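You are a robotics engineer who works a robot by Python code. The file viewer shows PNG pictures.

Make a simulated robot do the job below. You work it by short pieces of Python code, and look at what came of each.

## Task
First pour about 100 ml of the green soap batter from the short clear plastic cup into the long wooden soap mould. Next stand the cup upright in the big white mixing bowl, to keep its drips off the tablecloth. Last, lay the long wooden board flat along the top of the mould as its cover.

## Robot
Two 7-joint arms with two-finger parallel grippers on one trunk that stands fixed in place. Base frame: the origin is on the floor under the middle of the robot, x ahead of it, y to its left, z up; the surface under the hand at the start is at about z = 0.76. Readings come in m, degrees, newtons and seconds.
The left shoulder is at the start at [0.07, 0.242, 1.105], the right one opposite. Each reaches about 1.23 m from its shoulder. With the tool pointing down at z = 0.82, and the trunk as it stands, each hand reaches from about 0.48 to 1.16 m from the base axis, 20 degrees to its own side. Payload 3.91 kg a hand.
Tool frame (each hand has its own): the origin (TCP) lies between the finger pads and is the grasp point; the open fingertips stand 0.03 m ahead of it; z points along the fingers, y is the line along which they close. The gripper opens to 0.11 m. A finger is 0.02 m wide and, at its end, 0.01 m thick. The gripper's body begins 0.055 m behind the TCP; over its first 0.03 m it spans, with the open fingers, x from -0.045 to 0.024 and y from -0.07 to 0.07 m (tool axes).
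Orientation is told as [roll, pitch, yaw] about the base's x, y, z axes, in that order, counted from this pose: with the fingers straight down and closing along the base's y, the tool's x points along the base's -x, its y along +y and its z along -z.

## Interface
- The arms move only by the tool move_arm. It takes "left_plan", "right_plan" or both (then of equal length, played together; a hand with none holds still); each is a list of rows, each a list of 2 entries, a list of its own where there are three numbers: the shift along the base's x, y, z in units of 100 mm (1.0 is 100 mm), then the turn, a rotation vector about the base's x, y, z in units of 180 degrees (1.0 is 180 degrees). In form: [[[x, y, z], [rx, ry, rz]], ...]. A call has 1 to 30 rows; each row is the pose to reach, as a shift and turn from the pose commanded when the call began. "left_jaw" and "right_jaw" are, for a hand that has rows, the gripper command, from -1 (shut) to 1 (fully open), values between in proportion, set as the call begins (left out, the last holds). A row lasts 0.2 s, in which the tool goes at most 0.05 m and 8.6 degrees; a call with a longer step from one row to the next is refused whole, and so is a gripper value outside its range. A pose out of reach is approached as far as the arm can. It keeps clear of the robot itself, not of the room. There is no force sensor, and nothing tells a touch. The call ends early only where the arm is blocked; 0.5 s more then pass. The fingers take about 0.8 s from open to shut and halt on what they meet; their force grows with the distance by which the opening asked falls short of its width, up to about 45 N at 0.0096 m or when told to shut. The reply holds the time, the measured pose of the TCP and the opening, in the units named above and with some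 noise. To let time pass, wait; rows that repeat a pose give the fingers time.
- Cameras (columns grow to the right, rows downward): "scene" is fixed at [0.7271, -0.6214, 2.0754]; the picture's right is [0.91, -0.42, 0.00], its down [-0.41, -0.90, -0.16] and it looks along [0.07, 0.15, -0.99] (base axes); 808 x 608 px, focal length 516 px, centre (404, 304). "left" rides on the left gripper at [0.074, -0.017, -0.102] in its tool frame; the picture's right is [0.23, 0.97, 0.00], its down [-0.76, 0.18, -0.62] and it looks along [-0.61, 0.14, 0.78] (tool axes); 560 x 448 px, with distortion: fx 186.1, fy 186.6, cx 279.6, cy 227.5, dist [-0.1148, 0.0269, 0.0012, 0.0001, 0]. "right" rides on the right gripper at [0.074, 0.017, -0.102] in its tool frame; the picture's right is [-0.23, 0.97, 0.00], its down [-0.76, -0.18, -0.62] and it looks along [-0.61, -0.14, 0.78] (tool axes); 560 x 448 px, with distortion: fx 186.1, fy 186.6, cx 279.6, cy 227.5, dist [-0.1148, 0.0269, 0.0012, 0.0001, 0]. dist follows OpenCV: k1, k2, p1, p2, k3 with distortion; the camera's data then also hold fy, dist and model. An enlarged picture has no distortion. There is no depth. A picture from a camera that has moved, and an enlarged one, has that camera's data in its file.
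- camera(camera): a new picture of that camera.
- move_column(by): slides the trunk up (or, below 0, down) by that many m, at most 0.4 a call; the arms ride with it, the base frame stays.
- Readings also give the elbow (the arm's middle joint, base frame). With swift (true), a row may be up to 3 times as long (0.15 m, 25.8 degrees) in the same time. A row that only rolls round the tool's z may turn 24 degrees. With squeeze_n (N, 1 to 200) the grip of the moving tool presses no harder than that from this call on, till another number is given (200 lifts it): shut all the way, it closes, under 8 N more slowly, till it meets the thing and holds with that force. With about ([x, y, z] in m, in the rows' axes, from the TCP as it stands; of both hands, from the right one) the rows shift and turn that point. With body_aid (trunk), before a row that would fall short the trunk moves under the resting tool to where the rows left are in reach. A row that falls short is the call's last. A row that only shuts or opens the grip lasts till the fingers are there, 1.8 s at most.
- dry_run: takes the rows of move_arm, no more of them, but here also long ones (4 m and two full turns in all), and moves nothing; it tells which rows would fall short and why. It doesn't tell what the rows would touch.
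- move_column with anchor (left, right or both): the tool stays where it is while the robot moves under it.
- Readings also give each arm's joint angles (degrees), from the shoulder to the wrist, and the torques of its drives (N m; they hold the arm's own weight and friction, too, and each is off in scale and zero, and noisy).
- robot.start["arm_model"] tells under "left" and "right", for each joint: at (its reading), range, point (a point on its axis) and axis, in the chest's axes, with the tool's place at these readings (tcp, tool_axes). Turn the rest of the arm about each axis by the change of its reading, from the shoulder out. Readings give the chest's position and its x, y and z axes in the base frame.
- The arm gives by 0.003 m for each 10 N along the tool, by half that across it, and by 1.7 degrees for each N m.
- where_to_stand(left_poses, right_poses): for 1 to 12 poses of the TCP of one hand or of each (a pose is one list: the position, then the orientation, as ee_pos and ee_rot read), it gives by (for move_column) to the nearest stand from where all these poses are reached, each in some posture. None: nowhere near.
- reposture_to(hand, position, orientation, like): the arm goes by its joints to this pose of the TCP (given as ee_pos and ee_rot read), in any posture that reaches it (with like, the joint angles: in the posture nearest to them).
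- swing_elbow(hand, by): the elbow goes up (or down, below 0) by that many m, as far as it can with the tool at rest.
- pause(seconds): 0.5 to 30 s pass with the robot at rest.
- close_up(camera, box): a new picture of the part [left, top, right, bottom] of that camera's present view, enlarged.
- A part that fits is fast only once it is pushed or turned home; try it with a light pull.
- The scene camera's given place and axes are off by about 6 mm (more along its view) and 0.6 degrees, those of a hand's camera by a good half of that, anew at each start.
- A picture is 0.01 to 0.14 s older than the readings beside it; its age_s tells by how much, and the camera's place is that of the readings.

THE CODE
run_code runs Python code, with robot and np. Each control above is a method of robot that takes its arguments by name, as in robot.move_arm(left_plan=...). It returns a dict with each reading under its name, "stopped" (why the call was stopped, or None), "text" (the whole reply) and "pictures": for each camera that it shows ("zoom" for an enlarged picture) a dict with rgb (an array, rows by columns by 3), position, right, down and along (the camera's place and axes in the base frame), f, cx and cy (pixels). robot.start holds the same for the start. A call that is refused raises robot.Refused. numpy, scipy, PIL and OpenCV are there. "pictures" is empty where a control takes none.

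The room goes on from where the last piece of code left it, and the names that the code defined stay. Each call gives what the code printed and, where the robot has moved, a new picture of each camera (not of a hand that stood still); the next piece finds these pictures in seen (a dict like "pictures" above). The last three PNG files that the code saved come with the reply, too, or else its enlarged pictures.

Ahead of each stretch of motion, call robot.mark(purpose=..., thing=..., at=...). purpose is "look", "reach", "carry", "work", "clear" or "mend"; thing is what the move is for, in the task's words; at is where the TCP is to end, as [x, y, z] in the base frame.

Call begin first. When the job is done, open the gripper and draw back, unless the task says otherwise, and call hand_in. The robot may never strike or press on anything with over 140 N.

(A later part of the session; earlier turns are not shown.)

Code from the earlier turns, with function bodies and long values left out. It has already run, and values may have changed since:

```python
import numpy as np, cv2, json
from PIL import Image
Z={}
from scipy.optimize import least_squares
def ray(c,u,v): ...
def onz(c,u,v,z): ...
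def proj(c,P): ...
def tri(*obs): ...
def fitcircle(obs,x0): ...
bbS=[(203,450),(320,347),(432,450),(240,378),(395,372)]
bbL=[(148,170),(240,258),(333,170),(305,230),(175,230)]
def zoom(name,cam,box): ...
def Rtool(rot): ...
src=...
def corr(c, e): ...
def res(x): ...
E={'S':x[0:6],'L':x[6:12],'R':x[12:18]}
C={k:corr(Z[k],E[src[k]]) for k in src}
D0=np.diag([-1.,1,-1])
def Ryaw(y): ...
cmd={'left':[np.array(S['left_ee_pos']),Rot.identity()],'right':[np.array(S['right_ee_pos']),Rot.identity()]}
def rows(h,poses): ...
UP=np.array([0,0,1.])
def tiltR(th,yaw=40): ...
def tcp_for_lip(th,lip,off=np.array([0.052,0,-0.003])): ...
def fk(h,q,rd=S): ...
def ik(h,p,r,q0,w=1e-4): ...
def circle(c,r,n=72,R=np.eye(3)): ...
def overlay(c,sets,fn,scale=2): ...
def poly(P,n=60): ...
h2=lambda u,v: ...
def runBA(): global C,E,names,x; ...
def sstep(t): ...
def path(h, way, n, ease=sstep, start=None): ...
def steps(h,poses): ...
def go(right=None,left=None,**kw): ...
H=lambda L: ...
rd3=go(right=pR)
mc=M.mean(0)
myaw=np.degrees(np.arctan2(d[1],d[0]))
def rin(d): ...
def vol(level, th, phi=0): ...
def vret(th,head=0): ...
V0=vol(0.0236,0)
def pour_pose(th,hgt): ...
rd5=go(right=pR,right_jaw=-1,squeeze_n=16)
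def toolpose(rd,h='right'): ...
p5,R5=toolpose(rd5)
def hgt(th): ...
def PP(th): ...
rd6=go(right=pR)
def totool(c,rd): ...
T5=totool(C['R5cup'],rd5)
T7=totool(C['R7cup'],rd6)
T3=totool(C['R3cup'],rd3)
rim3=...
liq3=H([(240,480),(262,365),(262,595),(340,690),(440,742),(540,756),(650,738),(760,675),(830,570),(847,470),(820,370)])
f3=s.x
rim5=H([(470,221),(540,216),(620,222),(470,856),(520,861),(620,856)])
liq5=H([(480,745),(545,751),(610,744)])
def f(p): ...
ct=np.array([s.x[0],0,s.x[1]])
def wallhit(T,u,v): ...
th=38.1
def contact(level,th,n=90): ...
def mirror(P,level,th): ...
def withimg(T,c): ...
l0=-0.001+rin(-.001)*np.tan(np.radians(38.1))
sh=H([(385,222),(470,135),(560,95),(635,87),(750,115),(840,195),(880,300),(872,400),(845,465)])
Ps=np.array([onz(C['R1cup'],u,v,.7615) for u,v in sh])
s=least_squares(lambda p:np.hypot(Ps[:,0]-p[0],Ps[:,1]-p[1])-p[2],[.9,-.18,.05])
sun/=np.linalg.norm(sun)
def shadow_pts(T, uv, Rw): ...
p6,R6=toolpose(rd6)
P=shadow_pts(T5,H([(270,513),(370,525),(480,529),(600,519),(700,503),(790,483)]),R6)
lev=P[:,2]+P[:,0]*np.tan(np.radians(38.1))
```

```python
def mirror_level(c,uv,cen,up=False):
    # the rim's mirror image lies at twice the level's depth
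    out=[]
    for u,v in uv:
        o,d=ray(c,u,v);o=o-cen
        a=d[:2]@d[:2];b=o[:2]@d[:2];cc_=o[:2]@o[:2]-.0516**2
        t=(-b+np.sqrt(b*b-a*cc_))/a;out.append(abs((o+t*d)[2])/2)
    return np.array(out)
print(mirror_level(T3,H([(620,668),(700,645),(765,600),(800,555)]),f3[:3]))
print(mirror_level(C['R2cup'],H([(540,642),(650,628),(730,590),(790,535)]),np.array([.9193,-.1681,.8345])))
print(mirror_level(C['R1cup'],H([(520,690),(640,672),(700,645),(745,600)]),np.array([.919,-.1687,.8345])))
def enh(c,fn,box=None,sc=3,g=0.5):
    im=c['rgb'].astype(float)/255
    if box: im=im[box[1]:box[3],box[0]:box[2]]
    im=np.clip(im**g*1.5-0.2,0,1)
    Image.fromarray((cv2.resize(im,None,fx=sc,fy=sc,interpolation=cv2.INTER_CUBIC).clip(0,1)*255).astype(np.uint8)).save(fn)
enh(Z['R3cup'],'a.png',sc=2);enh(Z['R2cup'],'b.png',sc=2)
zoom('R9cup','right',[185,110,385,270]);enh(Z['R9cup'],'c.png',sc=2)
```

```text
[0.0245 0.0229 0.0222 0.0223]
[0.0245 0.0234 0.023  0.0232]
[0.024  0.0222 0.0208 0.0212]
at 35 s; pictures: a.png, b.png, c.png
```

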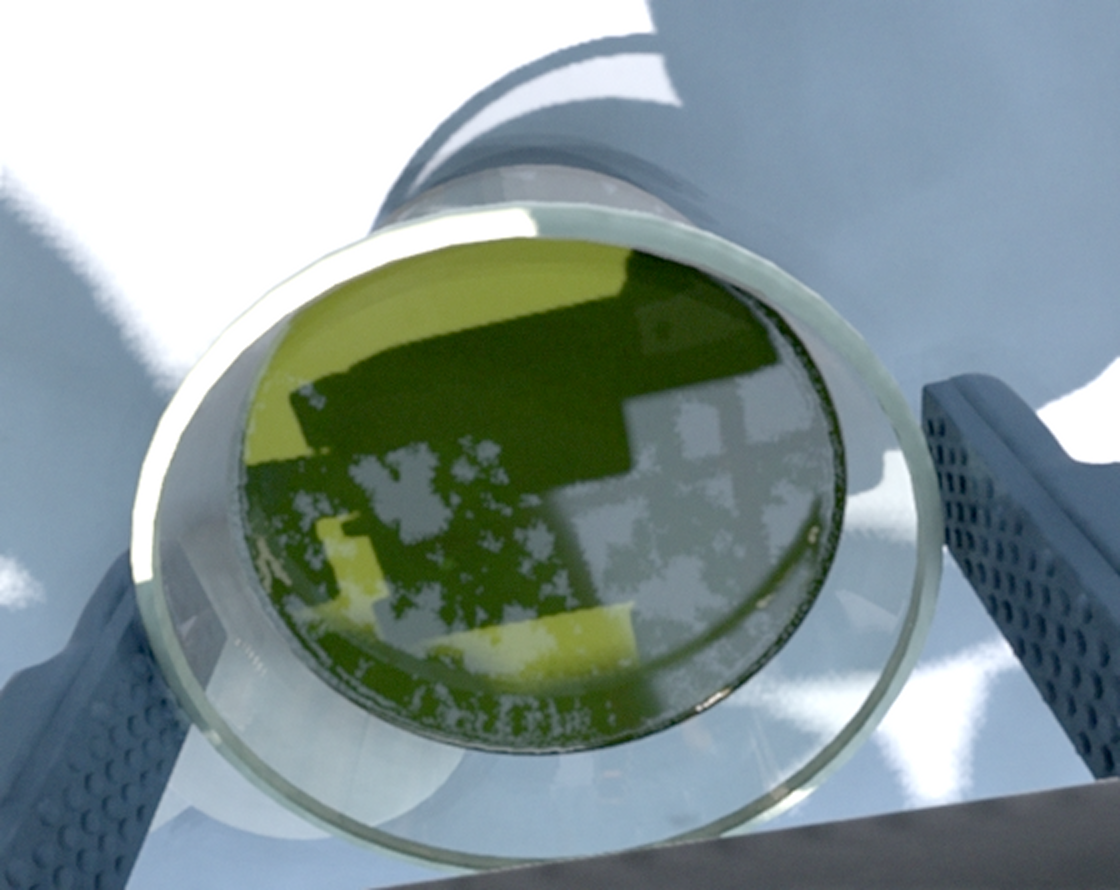

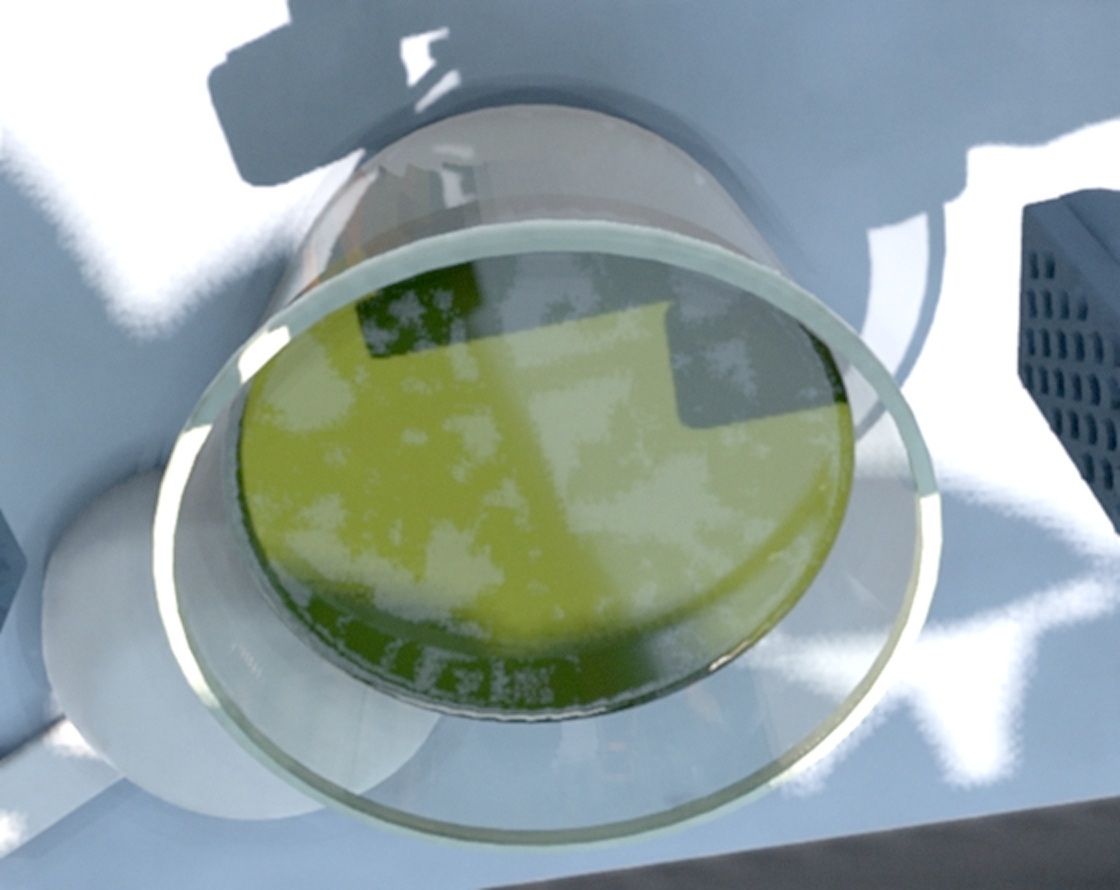

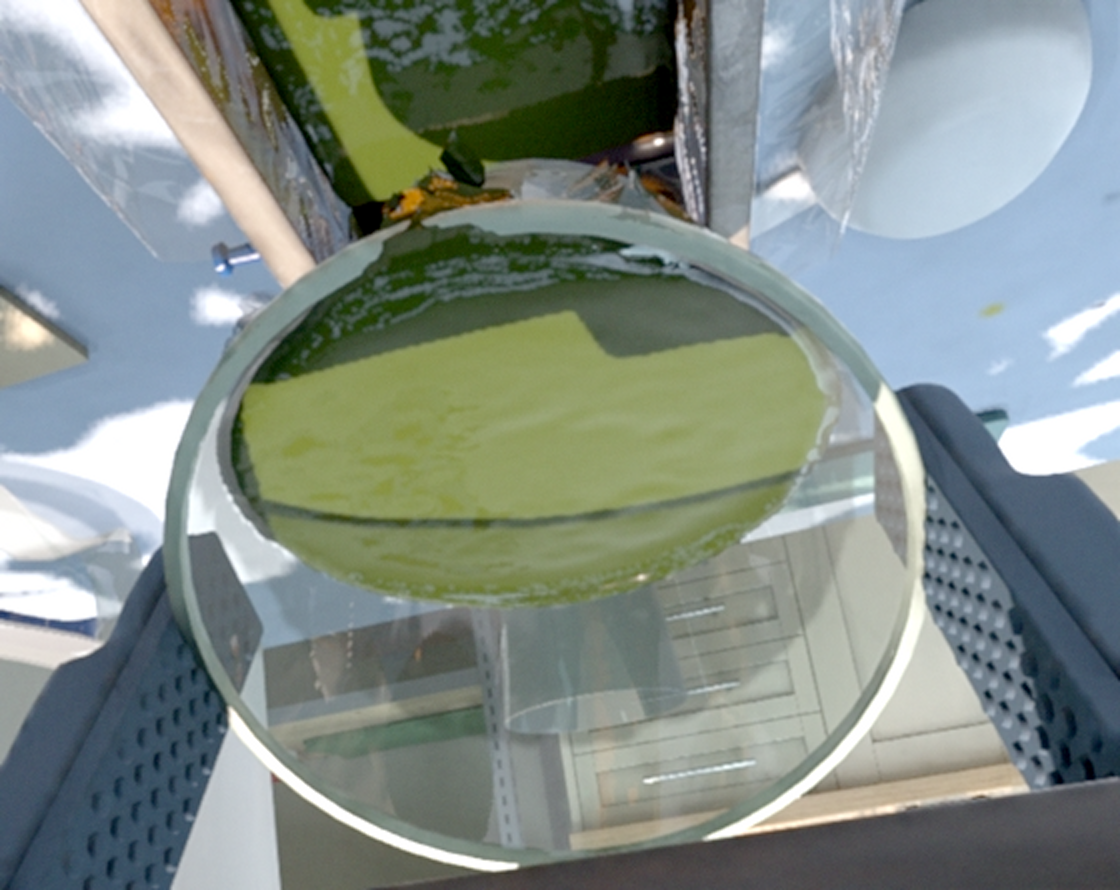

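```python
zoom('R10cup','right',[185,110,385,270])
def shadow_level(c,th,Rw,rng=(240,285),cols=(200,220,240,260,280,300)):
    g=cv2.GaussianBlur(c['rgb'][:,:,1].astype(float),(0,0),0.8);uv=[]
    for u in cols:
        pr=g[rng[0]:rng[1],u-2:u+3].mean(1);i=int(np.argmin(pr[1:-1]))+1
        uv.append((u,rng[0]+i+0.5*(pr[i-1]-pr[i+1])/(pr[i-1]-2*pr[i]+pr[i+1])))
    P=shadow_pts(T5,uv,Rw);lev=P[:,2]+P[:,0]*np.tan(np.radians(th))
    return np.round([v for u,v in uv],1),np.round(lev*1000,1),round(V0-vol(np.median(lev),th),1)
for k in ('R6cup','R7cup','R8cup','R9cup','R10cup'):print(k,shadow_level(Z[k],38.1,R6))
for th in (42,42.5,43,43.5):print(th,V0-vret(th))
enh(Z['R10cup'],'a.png',sc=1)
```

```text
R6cup (array([271.9, 272.8, 272.2, 271.2, 269.7, 267.1]), array([31.6, 31.4, 31.6, 31.5, 31.2, 31.1]), np.float64(41.8))
R7cup (array([265. , 265.9, 265.2, 264.5, 262.8, 260.6]), array([34.6, 34.5, 34.8, 34.6, 34.5, 34.2]), np.float64(61.5))
R8cup (array([263.8, 264. , 264.5, 263.1, 261.4, 259.3]), array([35.2, 35.4, 35.1, 35.3, 35.1, 34.8]), np.float64(65.1))
R9cup (array([261.1, 260.9, 261.2, 261.3, 259.3, 256.9]), array([36.3, 36.8, 36.6, 36.1, 36.1, 36. ]), np.float64(72.1))
R10cup (array([261. , 261.2, 260.7, 260.6, 258.2, 256.4]), array([36.4, 36.7, 36.8, 36.4, 36.7, 36.2]), np.float64(74.0))
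42 111.9432234767018
42.5 115.81677078827886
43 119.64274396738435
43.5 123.41925046237048
at 37 s; pictures: a.png
```

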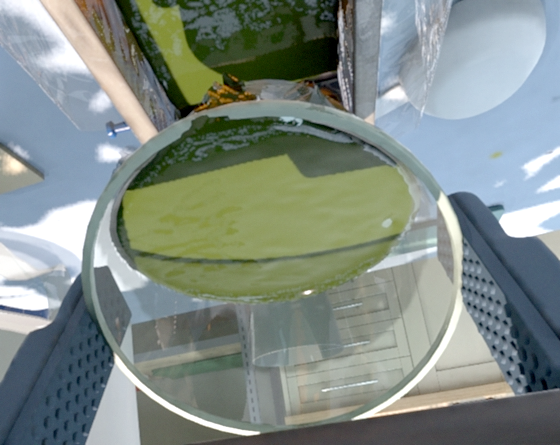

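```python
TH=43.2
def pred_row(level,th,Rw):
    st=Rw.T@sun;Q=circle([0,0,0],.0516,360)*[1,.95,1];Q=Q[Q[:,0]<-0.03]
    tn=np.tan(np.radians(th));t=(level-Q[:,0]*tn)/(st[2]+st[0]*tn)
    uv=proj(T5,Q+t[:,None]*st+ct);return uv[np.argmin(abs(uv[:,0]-250)),1]
print('check',pred_row(.0365,38.1,R6))
RT=tiltR(TH+.1).as_matrix()@D0
from scipy.optimize import brentq
lt=brentq(lambda l:V0-vol(l,TH+.1)-100,.02,.06);vt=pred_row(lt,TH+.1,RT);print(lt,vt)
pR=[PP(t) for t in [38.6,39.7,41,42.1,42.9,TH]+[TH]*10]
robot.mark(purpose='work',thing='green soap batter from the cup into the soap mould',at=[float(a) for a in PP(TH)[0]])
rd7=robot.move_arm(right_plan=rows('right',pR));cmd['right']=list(pR[-1]);t0=rd7['time_s']-2.0;print(rd7['stopped'],rd7['right_ee_rot'],rd7['time_s'])
tn=rd7['time_s'];log=[]
while True:
    c=robot.close_up(camera='right',box=[185,110,385,270])['pictures']['zoom']
    try: o=shadow_level(c,TH+.1,RT,rng=(int(vt-13),int(vt+18)))
    except Exception as e: o=(None,None,0)
    log.append(c);print(round(tn-t0,1),o)
    if (o[2]>=101 and tn-t0>2.8) or tn-t0>6.0:break
    tn=robot.pause(seconds=0.5)['time_s']
pR=[PP(t) for t in [41,37,32,26.5,21,15.5,10.5,6,2.7,0.7,0]+[0]*6]
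rd8=go(right=pR)
zoom('R11cup','right',[185,110,385,270]);overlay(withimg(T5,Z['R11cup']),[circle(ct,.0516),contact(.0215,0),contact(.0215+.0155,0)],'a.png')
enh(log[-1],'b.png',sc=1)
```

```text
check 261.0829945954841
0.04153718886072984 243.21708643562687
None [0.0, -43.2, 39.9] 40.8
2.0 (array([247.9, 246.2, 245.3, 243.9, 242. , 239.1]), array([40.4, 41.1, 40.9, 40.8, 40.5, 40.4]), np.float64(94.7))
2.8 (array([247.1, 245.8, 244.8, 243.3, 240.6, 238.4]), array([40.8, 41.2, 41.2, 41.1, 41.2, 40.8]), np.float64(97.6))
3.5 (array([245. , 244.5, 243.1, 241.7, 240.2, 237.9]), array([41.7, 41.8, 42. , 41.8, 41.4, 41. ]), np.float64(101.4))
time_s: 46.0
left_ee_pos: [0.5798, 0.1981, 1.1804]
left_ee_rot: [0.1, 0.1, 0.1]
left_width: 0.1103
left_joint angles: [110.1, 53.1, -80.9, 123.1, 114.0, -103.8, 74.0]
left_joint torques: [47.69, -1.99, 14.94, -6.97, -0.37, -0.4, -0.37]
left_elbow: [0.4022, 0.654, 1.2462]
right_ee_pos: [0.9782, -0.3756, 0.9506]
right_ee_rot: [0.2, -0.2, 39.9]
right_width: 0.0972
right_joint angles: [95.9, 40.6, -96.6, 67.4, 95.1, -88.5, -13.4]
right_joint torques: [56.34, -1.61, 21.03, -2.47, 0.28, -0.07, -0.08]
right_elbow: [0.5042, -0.5646, 1.1564]
right joints allow a turn about the tool's z of: [190.0, -150.0]
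trunk travel left (down, up): [-0.556, 0.384]
chest position: [0.0125, -0.0002, 1.1153]
chest axes: [[0.9999, 0.0, -0.0103], [0.0, 1.0, 0.0002], [0.0103, -0.0002, 0.9999]]
stopped None cmd [ 0.9779 -0.3751  0.9515] [ 0.  0. 40.]
at 46 s; pictures: scene, right, a.png, b.png
```

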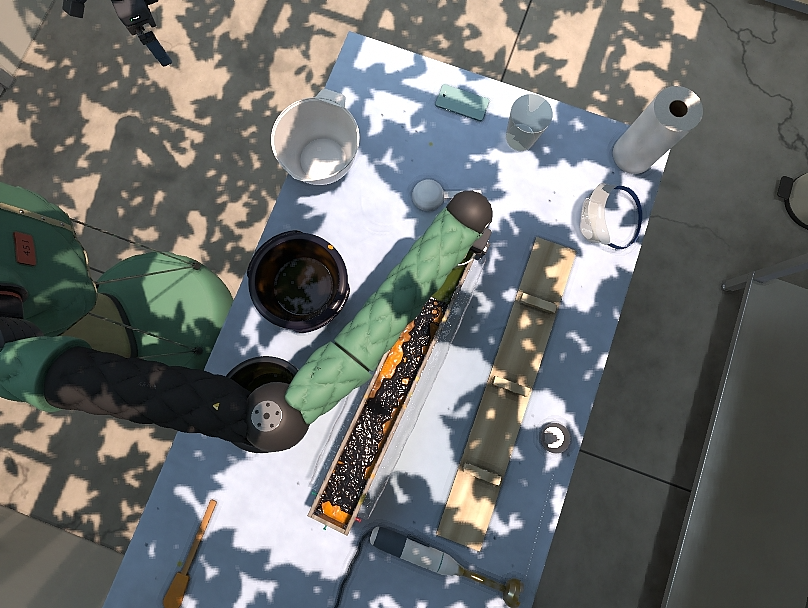

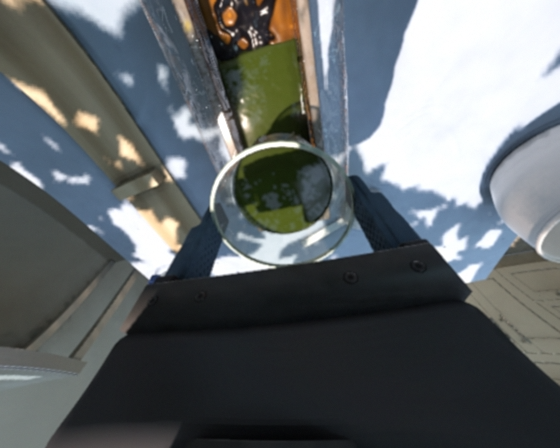

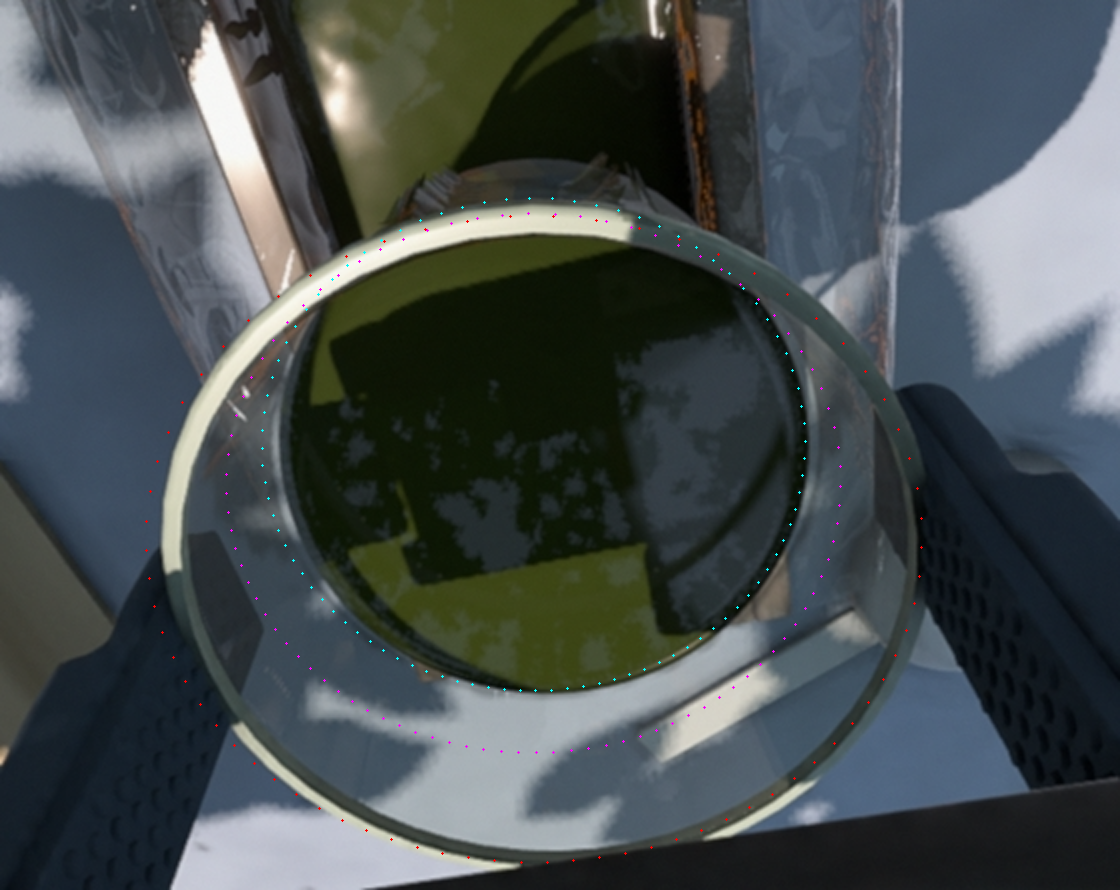

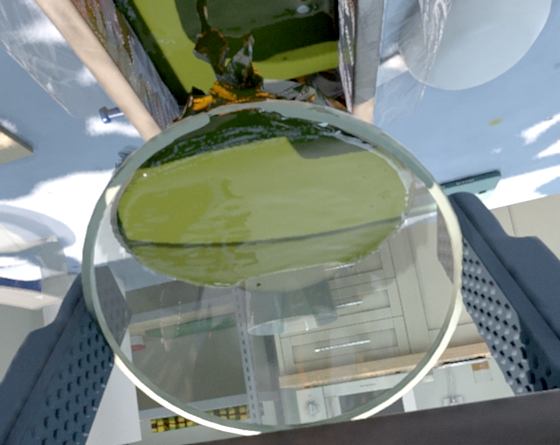

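```python
p8,R8=toolpose(rd8);st=R8.T@sun
for a,b in (((632,602),(645,544)),((385,642),(412,584)),((293,390),(331,339))):
    P=onz(T5,*h2(*a),ct[2]+.0238)
    s=least_squares(lambda t:proj(T5,P+st/st[2]*t[0])[0]-h2(*b),[.015],x_scale=.001);print(s.x,s.fun,V0-vol(.0236+s.x[0],0))
zoom('R12cup','right',[185,110,385,270]);overlay(withimg(T5,Z['R12cup']),[circle(ct,.0516),contact(.0215,0),contact(.0215+.0155,0),circle(ct+[0,0,.0728],.0415)],'a.png')
zoom('Sb','scene',[260,75,400,190]);src['Sb']='S';C['Sb']=corr(Z['Sb'],E['S'])
print(fitcircle([(C['bowl'],bbS),(C['Lbowl'],bbL),(C['R1bowl'],H([(460,330),(440,425),(390,485),(320,538),(435,275)]))],[.79,.02,.77,.06]))
overlay(C['Sb'],[circle([.7902,.0192,.8928],.1068),circle([.7905,.020,.766],.061),circle([.7905,.020,.766],.0415)],'b.png',1)
zoom('Lb','left',[130,145,250,241]);overlay(corr(Z['Lb'],E['L']),[circle([.7902,.0192,.8928],.1068),circle([.7905,.020,.766],.061)],'c.png',1)
```

```text
[0.0157] [1.05  0.276] 101.62776893525535
[0.0152] [1.3424 0.7042] 98.65129437632365
[0.015] [1.7946 1.5588] 96.86177663780978
(array([0.7893, 0.0193, 0.7758, 0.06  ]), np.float64(0.0015645879687222269))
at 46 s; pictures: a.png, b.png, c.png
```

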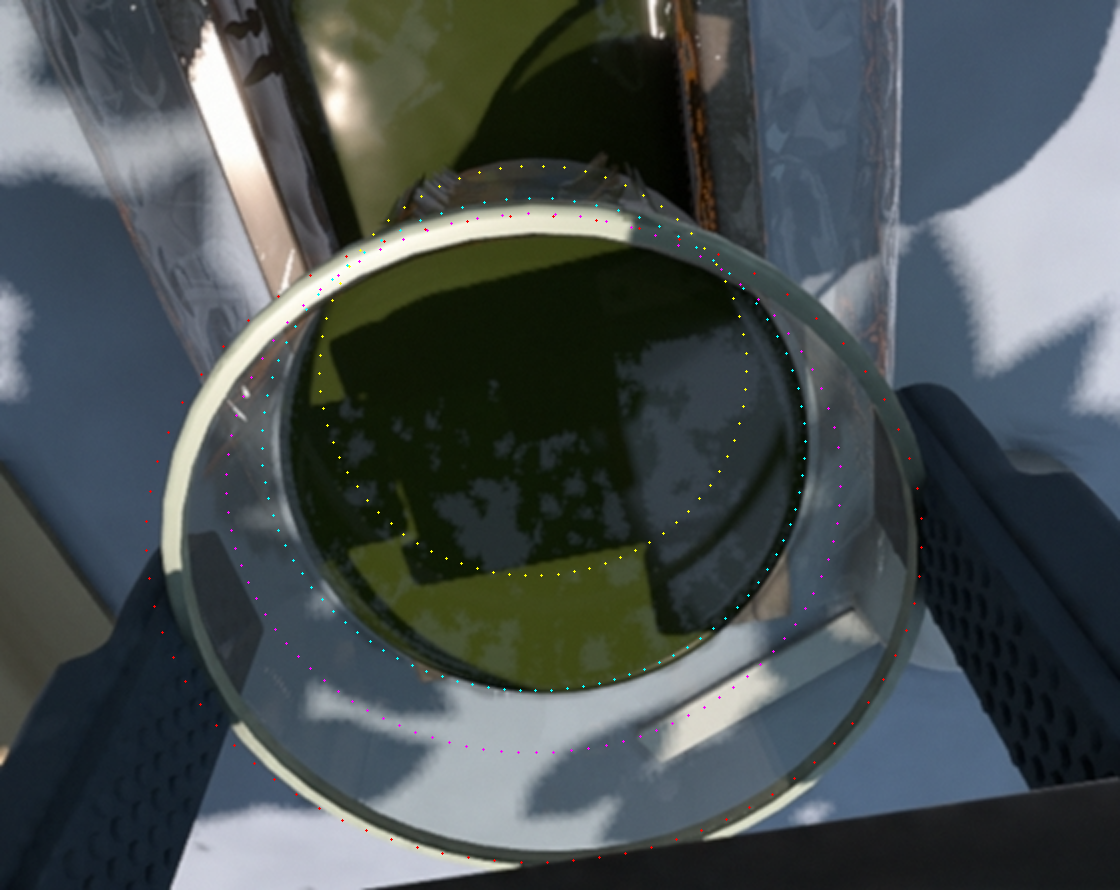

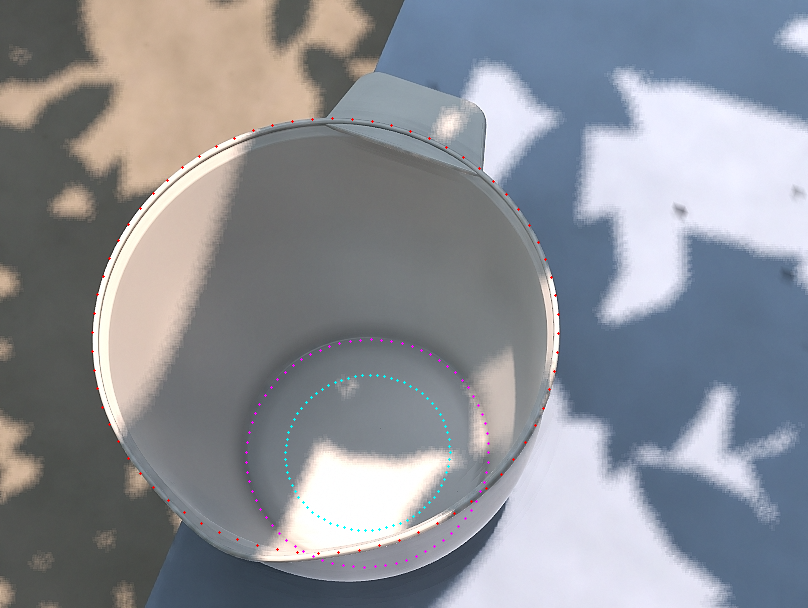

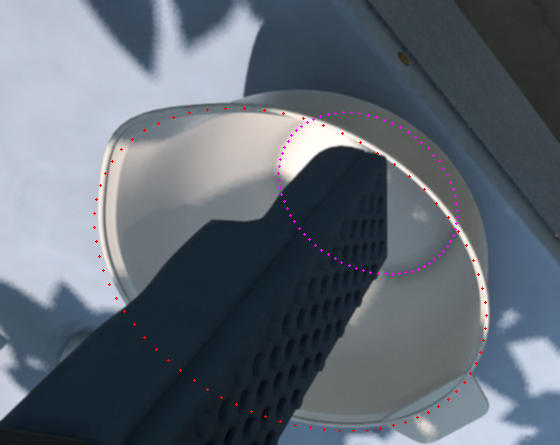

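```python
bw=np.array([0.7900,0.0192,0.0]);p0=cmd['right'][0];dv=bw-p0;dv[2]=0
P_=lambda f,z:np.r_[(p0+dv*f)[:2],z]
way=[(P_(.25,.985),Ryaw(40)),(P_(.6,1.003),Ryaw(40)),(P_(.93,1.0),Ryaw(40)),(P_(1,.97),Ryaw(40)),(P_(1,.95),Ryaw(40))]
pR=path('right',way,19);print(steps('right',pR))
print(robot.dry_run(right_plan=rows('right',pR))['text'])
robot.mark(purpose='carry',thing='cup into the big white mixing bowl',at=[0.79,0.0192,0.847])
rd9=go(right=pR)
zoom('R13','right',[130,30,430,270]);src['R13']='R';C['R13']=corr(Z['R13'],E['R'])
overlay(C['R13'],[circle([.7902,.0192,.8928],.1068),circle([.7902,.0192,.766],.061),circle([.7902,.0192,.776],.061)],'a.png')
```

```text
(np.float64(0.03795071501985995), np.float64(0.0))
every row is in reach
time_s: 51.0
left_ee_pos: [0.579, 0.201, 1.1804]
left_ee_rot: [0.0, 0.1, 0.1]
left_width: 0.1103
left_joint angles: [109.8, 53.0, -81.1, 123.3, 113.6, -103.5, 74.1]
left_joint torques: [46.6, -2.0, 17.31, -8.71, -0.45, -0.44, -0.57]
left_elbow: [0.401, 0.6541, 1.2435]
right_ee_pos: [0.7898, 0.0199, 0.9494]
right_ee_rot: [0.1, 0.0, 39.8]
right_width: 0.0972
right_joint angles: [96.6, 25.1, -95.8, 95.5, 95.2, -86.2, 30.0]
right_joint torques: [55.58, -0.19, 22.32, -1.2, 0.09, 0.31, -0.1]
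right_elbow: [0.5706, -0.4398, 1.1735]
right joints allow a turn about the tool's z of: [140.0, -200.0]
trunk travel left (down, up): [-0.561, 0.379]
chest position: [0.0112, 0.0025, 1.1193]
chest axes: [[1.0, 0.0, -0.0099], [0.0, 1.0, -0.0018], [0.0099, 0.0018, 0.9999]]
stopped None cmd [0.79   0.0192 0.95  ] [ 0.  0. 40.]
at 51 s; pictures: scene, right, a.png
```

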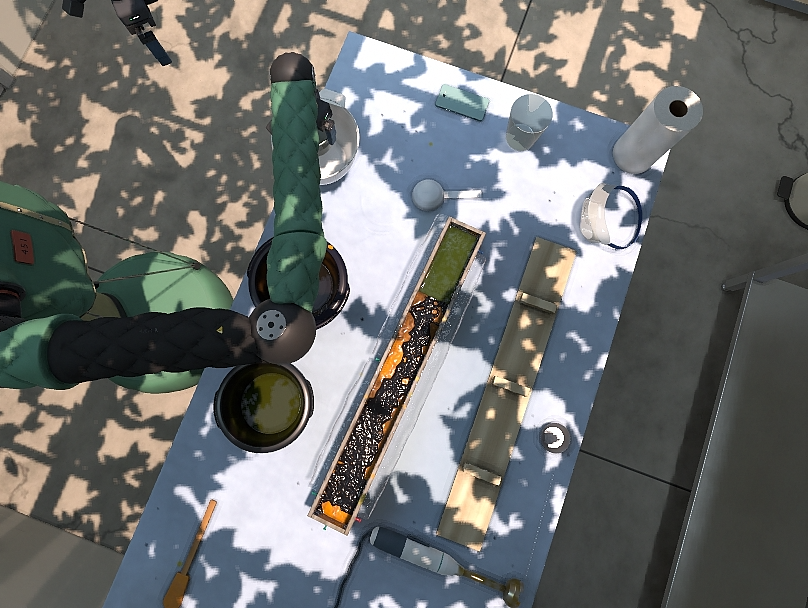

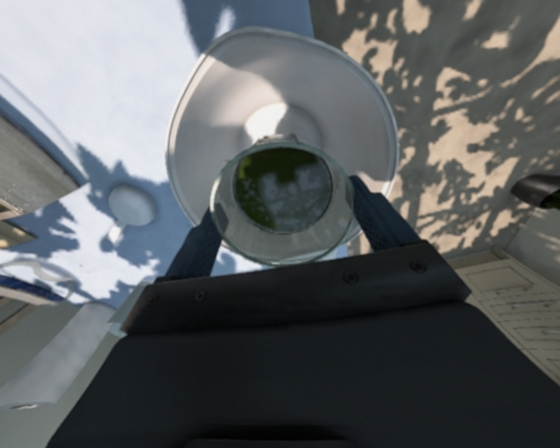

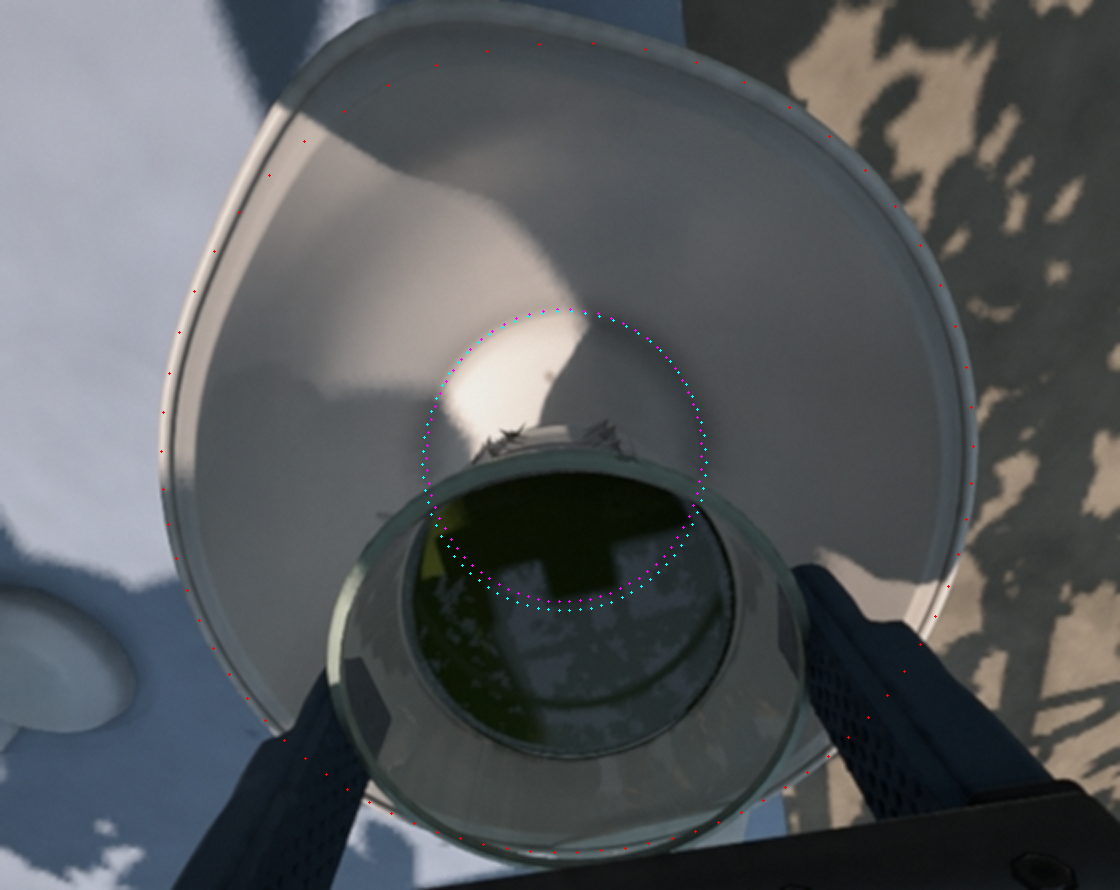

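```python
C['Lb']=corr(Z['Lb'],E['L'])
print(tri((C['bowl'],298,393),(C['Lbowl'],287,195),(C['R1bowl'],*h2(310,472)),(C['Lb'],419,214)))
print(tri((C['Lbowl'],287,195),(C['R1bowl'],*h2(310,472))))
print(tri((C['bowl'],298,393),(C['R1bowl'],*h2(310,472))))
print(tri((C['bowl'],298,393),(C['Lb'],419,214)))
print(tri((C['bowl'],275,447),(C['Lbowl'],268,157),(C['R1bowl'],*h2(335,390))))
zoom('Stop2','scene',[400,200,600,350]);zoom('Sbot2','scene',[290,420,510,585]);zoom('Smid2','scene',[460,345,565,424])
for k in ('Stop2','Sbot2','Smid2'):src[k]='S';C[k]=corr(Z[k],E['S'])
```

```text
(array([0.7943, 0.0554, 0.7693]), [0.0012344473098116916, 0.0011144609551379378, 0.0004298178589926779, 0.0013348312954413286])
(array([0.7941, 0.054 , 0.7711]), [0.0003799551703502637, 0.00037995517035030246])
(array([0.7946, 0.058 , 0.7664]), [0.000593674308071061, 0.0005936743080711788])
(array([0.7941, 0.0559, 0.769 ]), [0.0011947709744011144, 0.0011947709744011981])
(array([0.7705, 0.0319, 0.7741]), [0.0014909728981933215, 0.0003469862872343358, 0.001187011324209733])
at 51 s; pictures: 079_zoom.png, 080_zoom.png, 081_zoom.png
```

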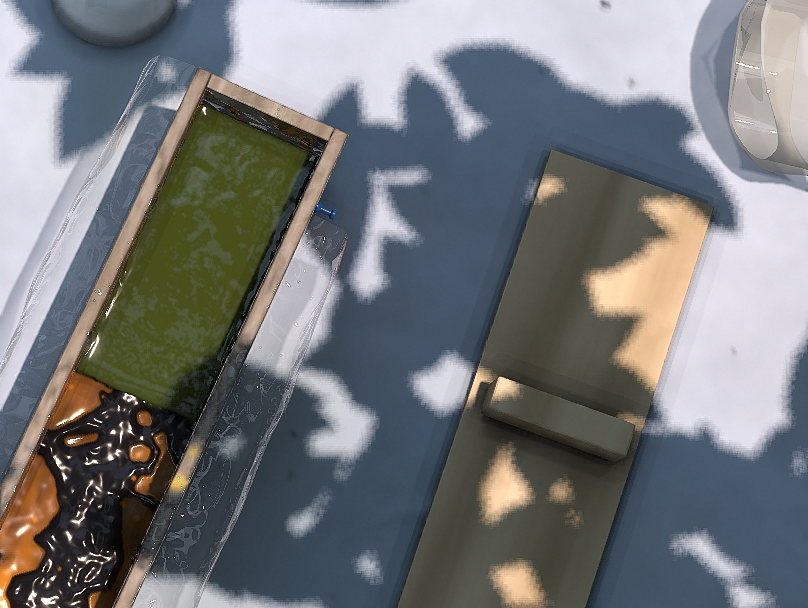

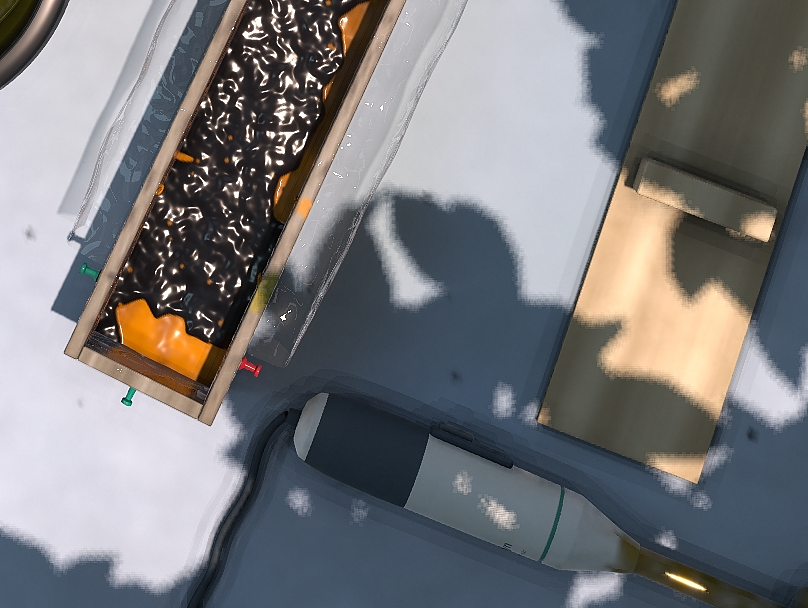

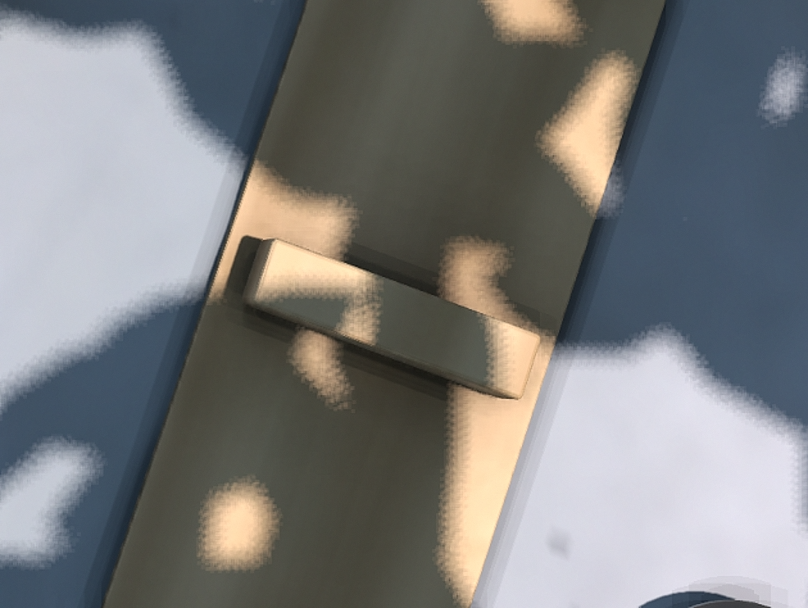

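```python
tgt=np.array([0.7902,0.0190,0.8435])
zs=[.946,.936,.922,.905,.889,.875,.864,.856,.851,.8475,.845,.8435]
pR=[(np.r_[tgt[:2],z],Ryaw(40)) for z in zs]
robot.mark(purpose='carry',thing='cup into the big white mixing bowl',at=[float(a) for a in tgt])
rd10=go(right=pR)
zoom('R14cup','right',[185,110,385,270]);overlay(withimg(T5,Z['R14cup']),[circle(ct,.0516),contact(.0215+.0155,0),circle(ct+[0,0,.0728],.0415)],'a.png')
zoom('Lb2','left',[110,145,250,257]);enh(Z['Lb2'],'b.png',sc=2,g=.8)
```

```text
time_s: 53.6
left_ee_pos: [0.5785, 0.201, 1.1809]
left_ee_rot: [0.0, 0.1, 0.1]
left_width: 0.1103
left_joint angles: [109.9, 53.0, -81.0, 123.2, 113.7, -103.6, 74.1]
left_joint torques: [46.77, -2.91, 15.04, -7.53, -0.33, -0.47, -0.64]
left_elbow: [0.4032, 0.6502, 1.2442]
right_ee_pos: [0.7898, 0.0192, 0.8472]
right_ee_rot: [0.0, -0.2, 40.0]
right_width: 0.0972
right_joint angles: [91.1, 24.6, -99.5, 94.8, 89.7, -80.4, 30.3]
right_joint torques: [49.52, -1.57, 17.52, -0.71, 0.35, -0.01, -0.26]
right_elbow: [0.5775, -0.4322, 1.1205]
right joints allow a turn about the tool's z of: [140.0, -200.0]
trunk travel left (down, up): [-0.561, 0.379]
chest position: [0.0097, 0.0024, 1.1177]
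chest axes: [[1.0, -0.0001, -0.0093], [0.0, 1.0, -0.0018], [0.0093, 0.0018, 1.0]]
stopped None cmd [0.7902 0.019  0.8435] [ 0.  0. 40.]
at 54 s; pictures: scene, right, a.png, b.png
```

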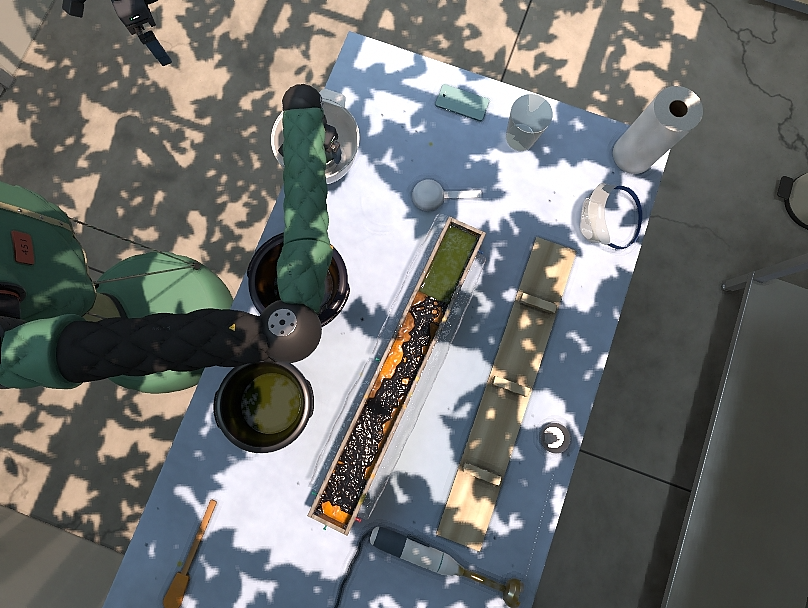

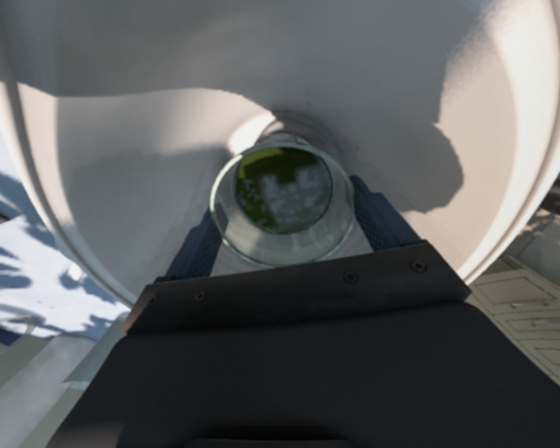

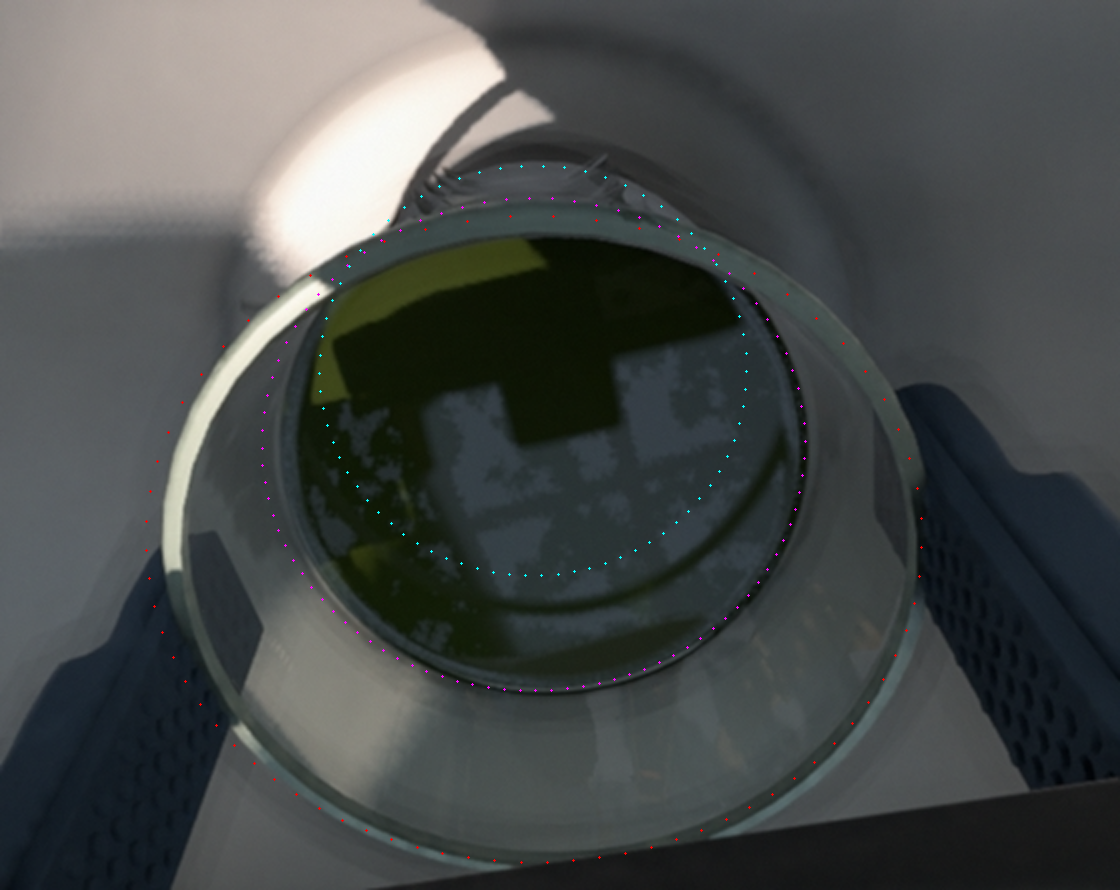

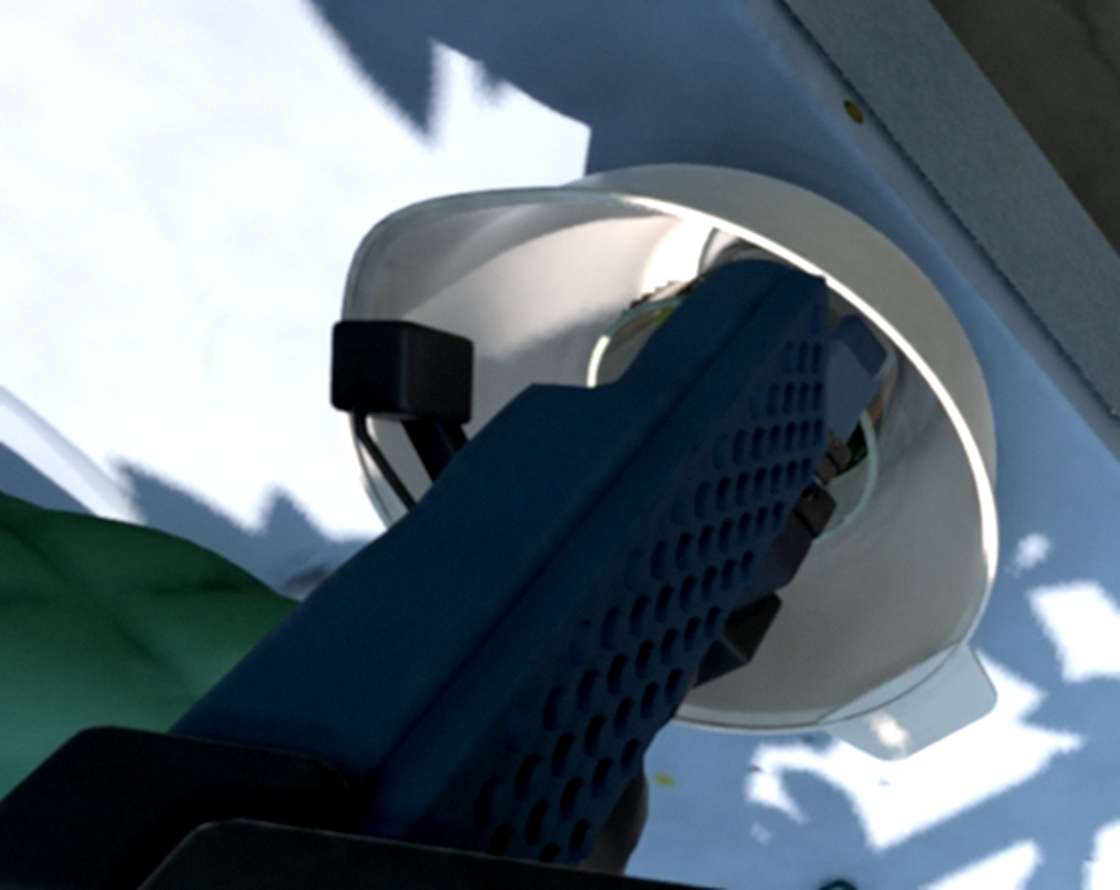

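```python
robot.mark(purpose='clear',thing='cup in the big white mixing bowl',at=[0.7902,0.019,0.96])
pR=[(tgt,Ryaw(40))]*3+path('right',[(np.r_[tgt[:2],0.96],Ryaw(40))],7)
rd11=go(right=pR,right_jaw=1,squeeze_n=200)
zoom('R15','right',[130,30,430,270]);src['R15']='R';C['R15']=corr(Z['R15'],E['R'])
overlay(C['R15'],[circle([.7902,.0192,.8928],.1068),circle([.7902,.0192,.842],.0516)],'a.png')
Bd=np.array([onz(C['Sbot2'],538,423,.769),onz(C['Sbot2'],698,484,.769),onz(C['Stop2'],713,207,.769),onz(C['Stop2'],551,149,.769)])
d=Bd[3]+Bd[2]-Bd[0]-Bd[1];byaw=np.degrees(np.arctan2(d[1],d[0]));print(Bd,Bd.mean(0),byaw,np.linalg.norm(d)/2,np.linalg.norm(Bd[0]-Bd[1]))
Cl=np.array([onz(C['Smid2'],u,v,.796) for u,v in [(273,238),(541,337),(520,399),(252,301)]]);print(Cl.mean(0),np.linalg.norm(Cl[0]-Cl[1]),np.linalg.norm(Cl[1]-Cl[2]))
bx=np.array([np.cos(np.radians(byaw)),np.sin(np.radians(byaw)),0]);bout=np.array([bx[1],-bx[0],0])
for tl in (0,8,12,15):
    g=np.r_[Cl.mean(0)[:2],.803]
    pp=path('right',[(np.array([.86,-.3,1.0]),Ryaw(5)),(g+UP*.08,tiltR(tl,byaw-90))],16)+[(g,tiltR(tl,byaw-90)),(g+UP*.12,tiltR(tl,byaw-90)),(mc+UP*.07,tiltR(tl,myaw-90)),(mc+UP*.04,tiltR(tl,myaw-90))]
    print(tl,robot.dry_run(right_plan=rows('right',pp))['text'],np.round(ik('right',g,tiltR(tl,byaw-90),np.array([87,49,-103,46,88,-67,45.]))[0]))
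```

```text
time_s: 56.6
left_ee_pos: [0.5793, 0.201, 1.1808]
left_ee_rot: [0.0, 0.1, 0.1]
left_width: 0.1103
left_joint angles: [110.1, 52.9, -80.9, 123.0, 114.0, -103.8, 74.0]
left_joint torques: [48.05, -2.41, 14.32, -6.82, -0.43, -0.27, -0.28]
left_elbow: [0.3998, 0.6516, 1.2465]
right_ee_pos: [0.7891, 0.018, 0.9606]
right_ee_rot: [0.0, -0.1, 40.0]
right_width: 0.11
right_joint angles: [97.2, 25.2, -95.0, 95.5, 95.8, -87.1, 29.9]
right_joint torques: [52.72, 0.27, 20.78, -2.1, 0.09, 0.12, -0.12]
right_elbow: [0.5701, -0.4413, 1.1766]
right joints allow a turn about the tool's z of: [140.0, -200.0]
trunk travel left (down, up): [-0.561, 0.379]
chest position: [0.0113, 0.0018, 1.1152]
chest axes: [[1.0, 0.0, -0.0099], [0.0, 1.0, -0.0018], [0.0099, 0.0018, 0.9999]]
stopped None cmd [0.7902 0.019  0.96  ] [ 0.  0. 40.]
[[ 0.6599 -0.9563  0.769 ]
 [ 0.7369 -1.0326  0.769 ]
 [ 1.2853 -0.4843  0.769 ]
 [ 1.209  -0.4066  0.769 ]] [ 0.9728 -0.7199  0.769 ] 45.016359721428366 0.7761854815371743 0.10837549848015472
[ 0.9718 -0.7197  0.796 ] 0.08883162874937262 0.020535139835654012
0 every row is in reach [ 85.  41. -98.  28.  98. -81.  32.]
8 every row is in reach [  87.   46. -101.   40.   93.  -73.   40.]
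12 every row is in reach [  87.   48. -102.   45.   90.  -70.   43.]
15 every row is in reach [  88.   49. -103.   48.   88.  -68.   46.]
at 57 s; pictures: scene, right, a.png
```

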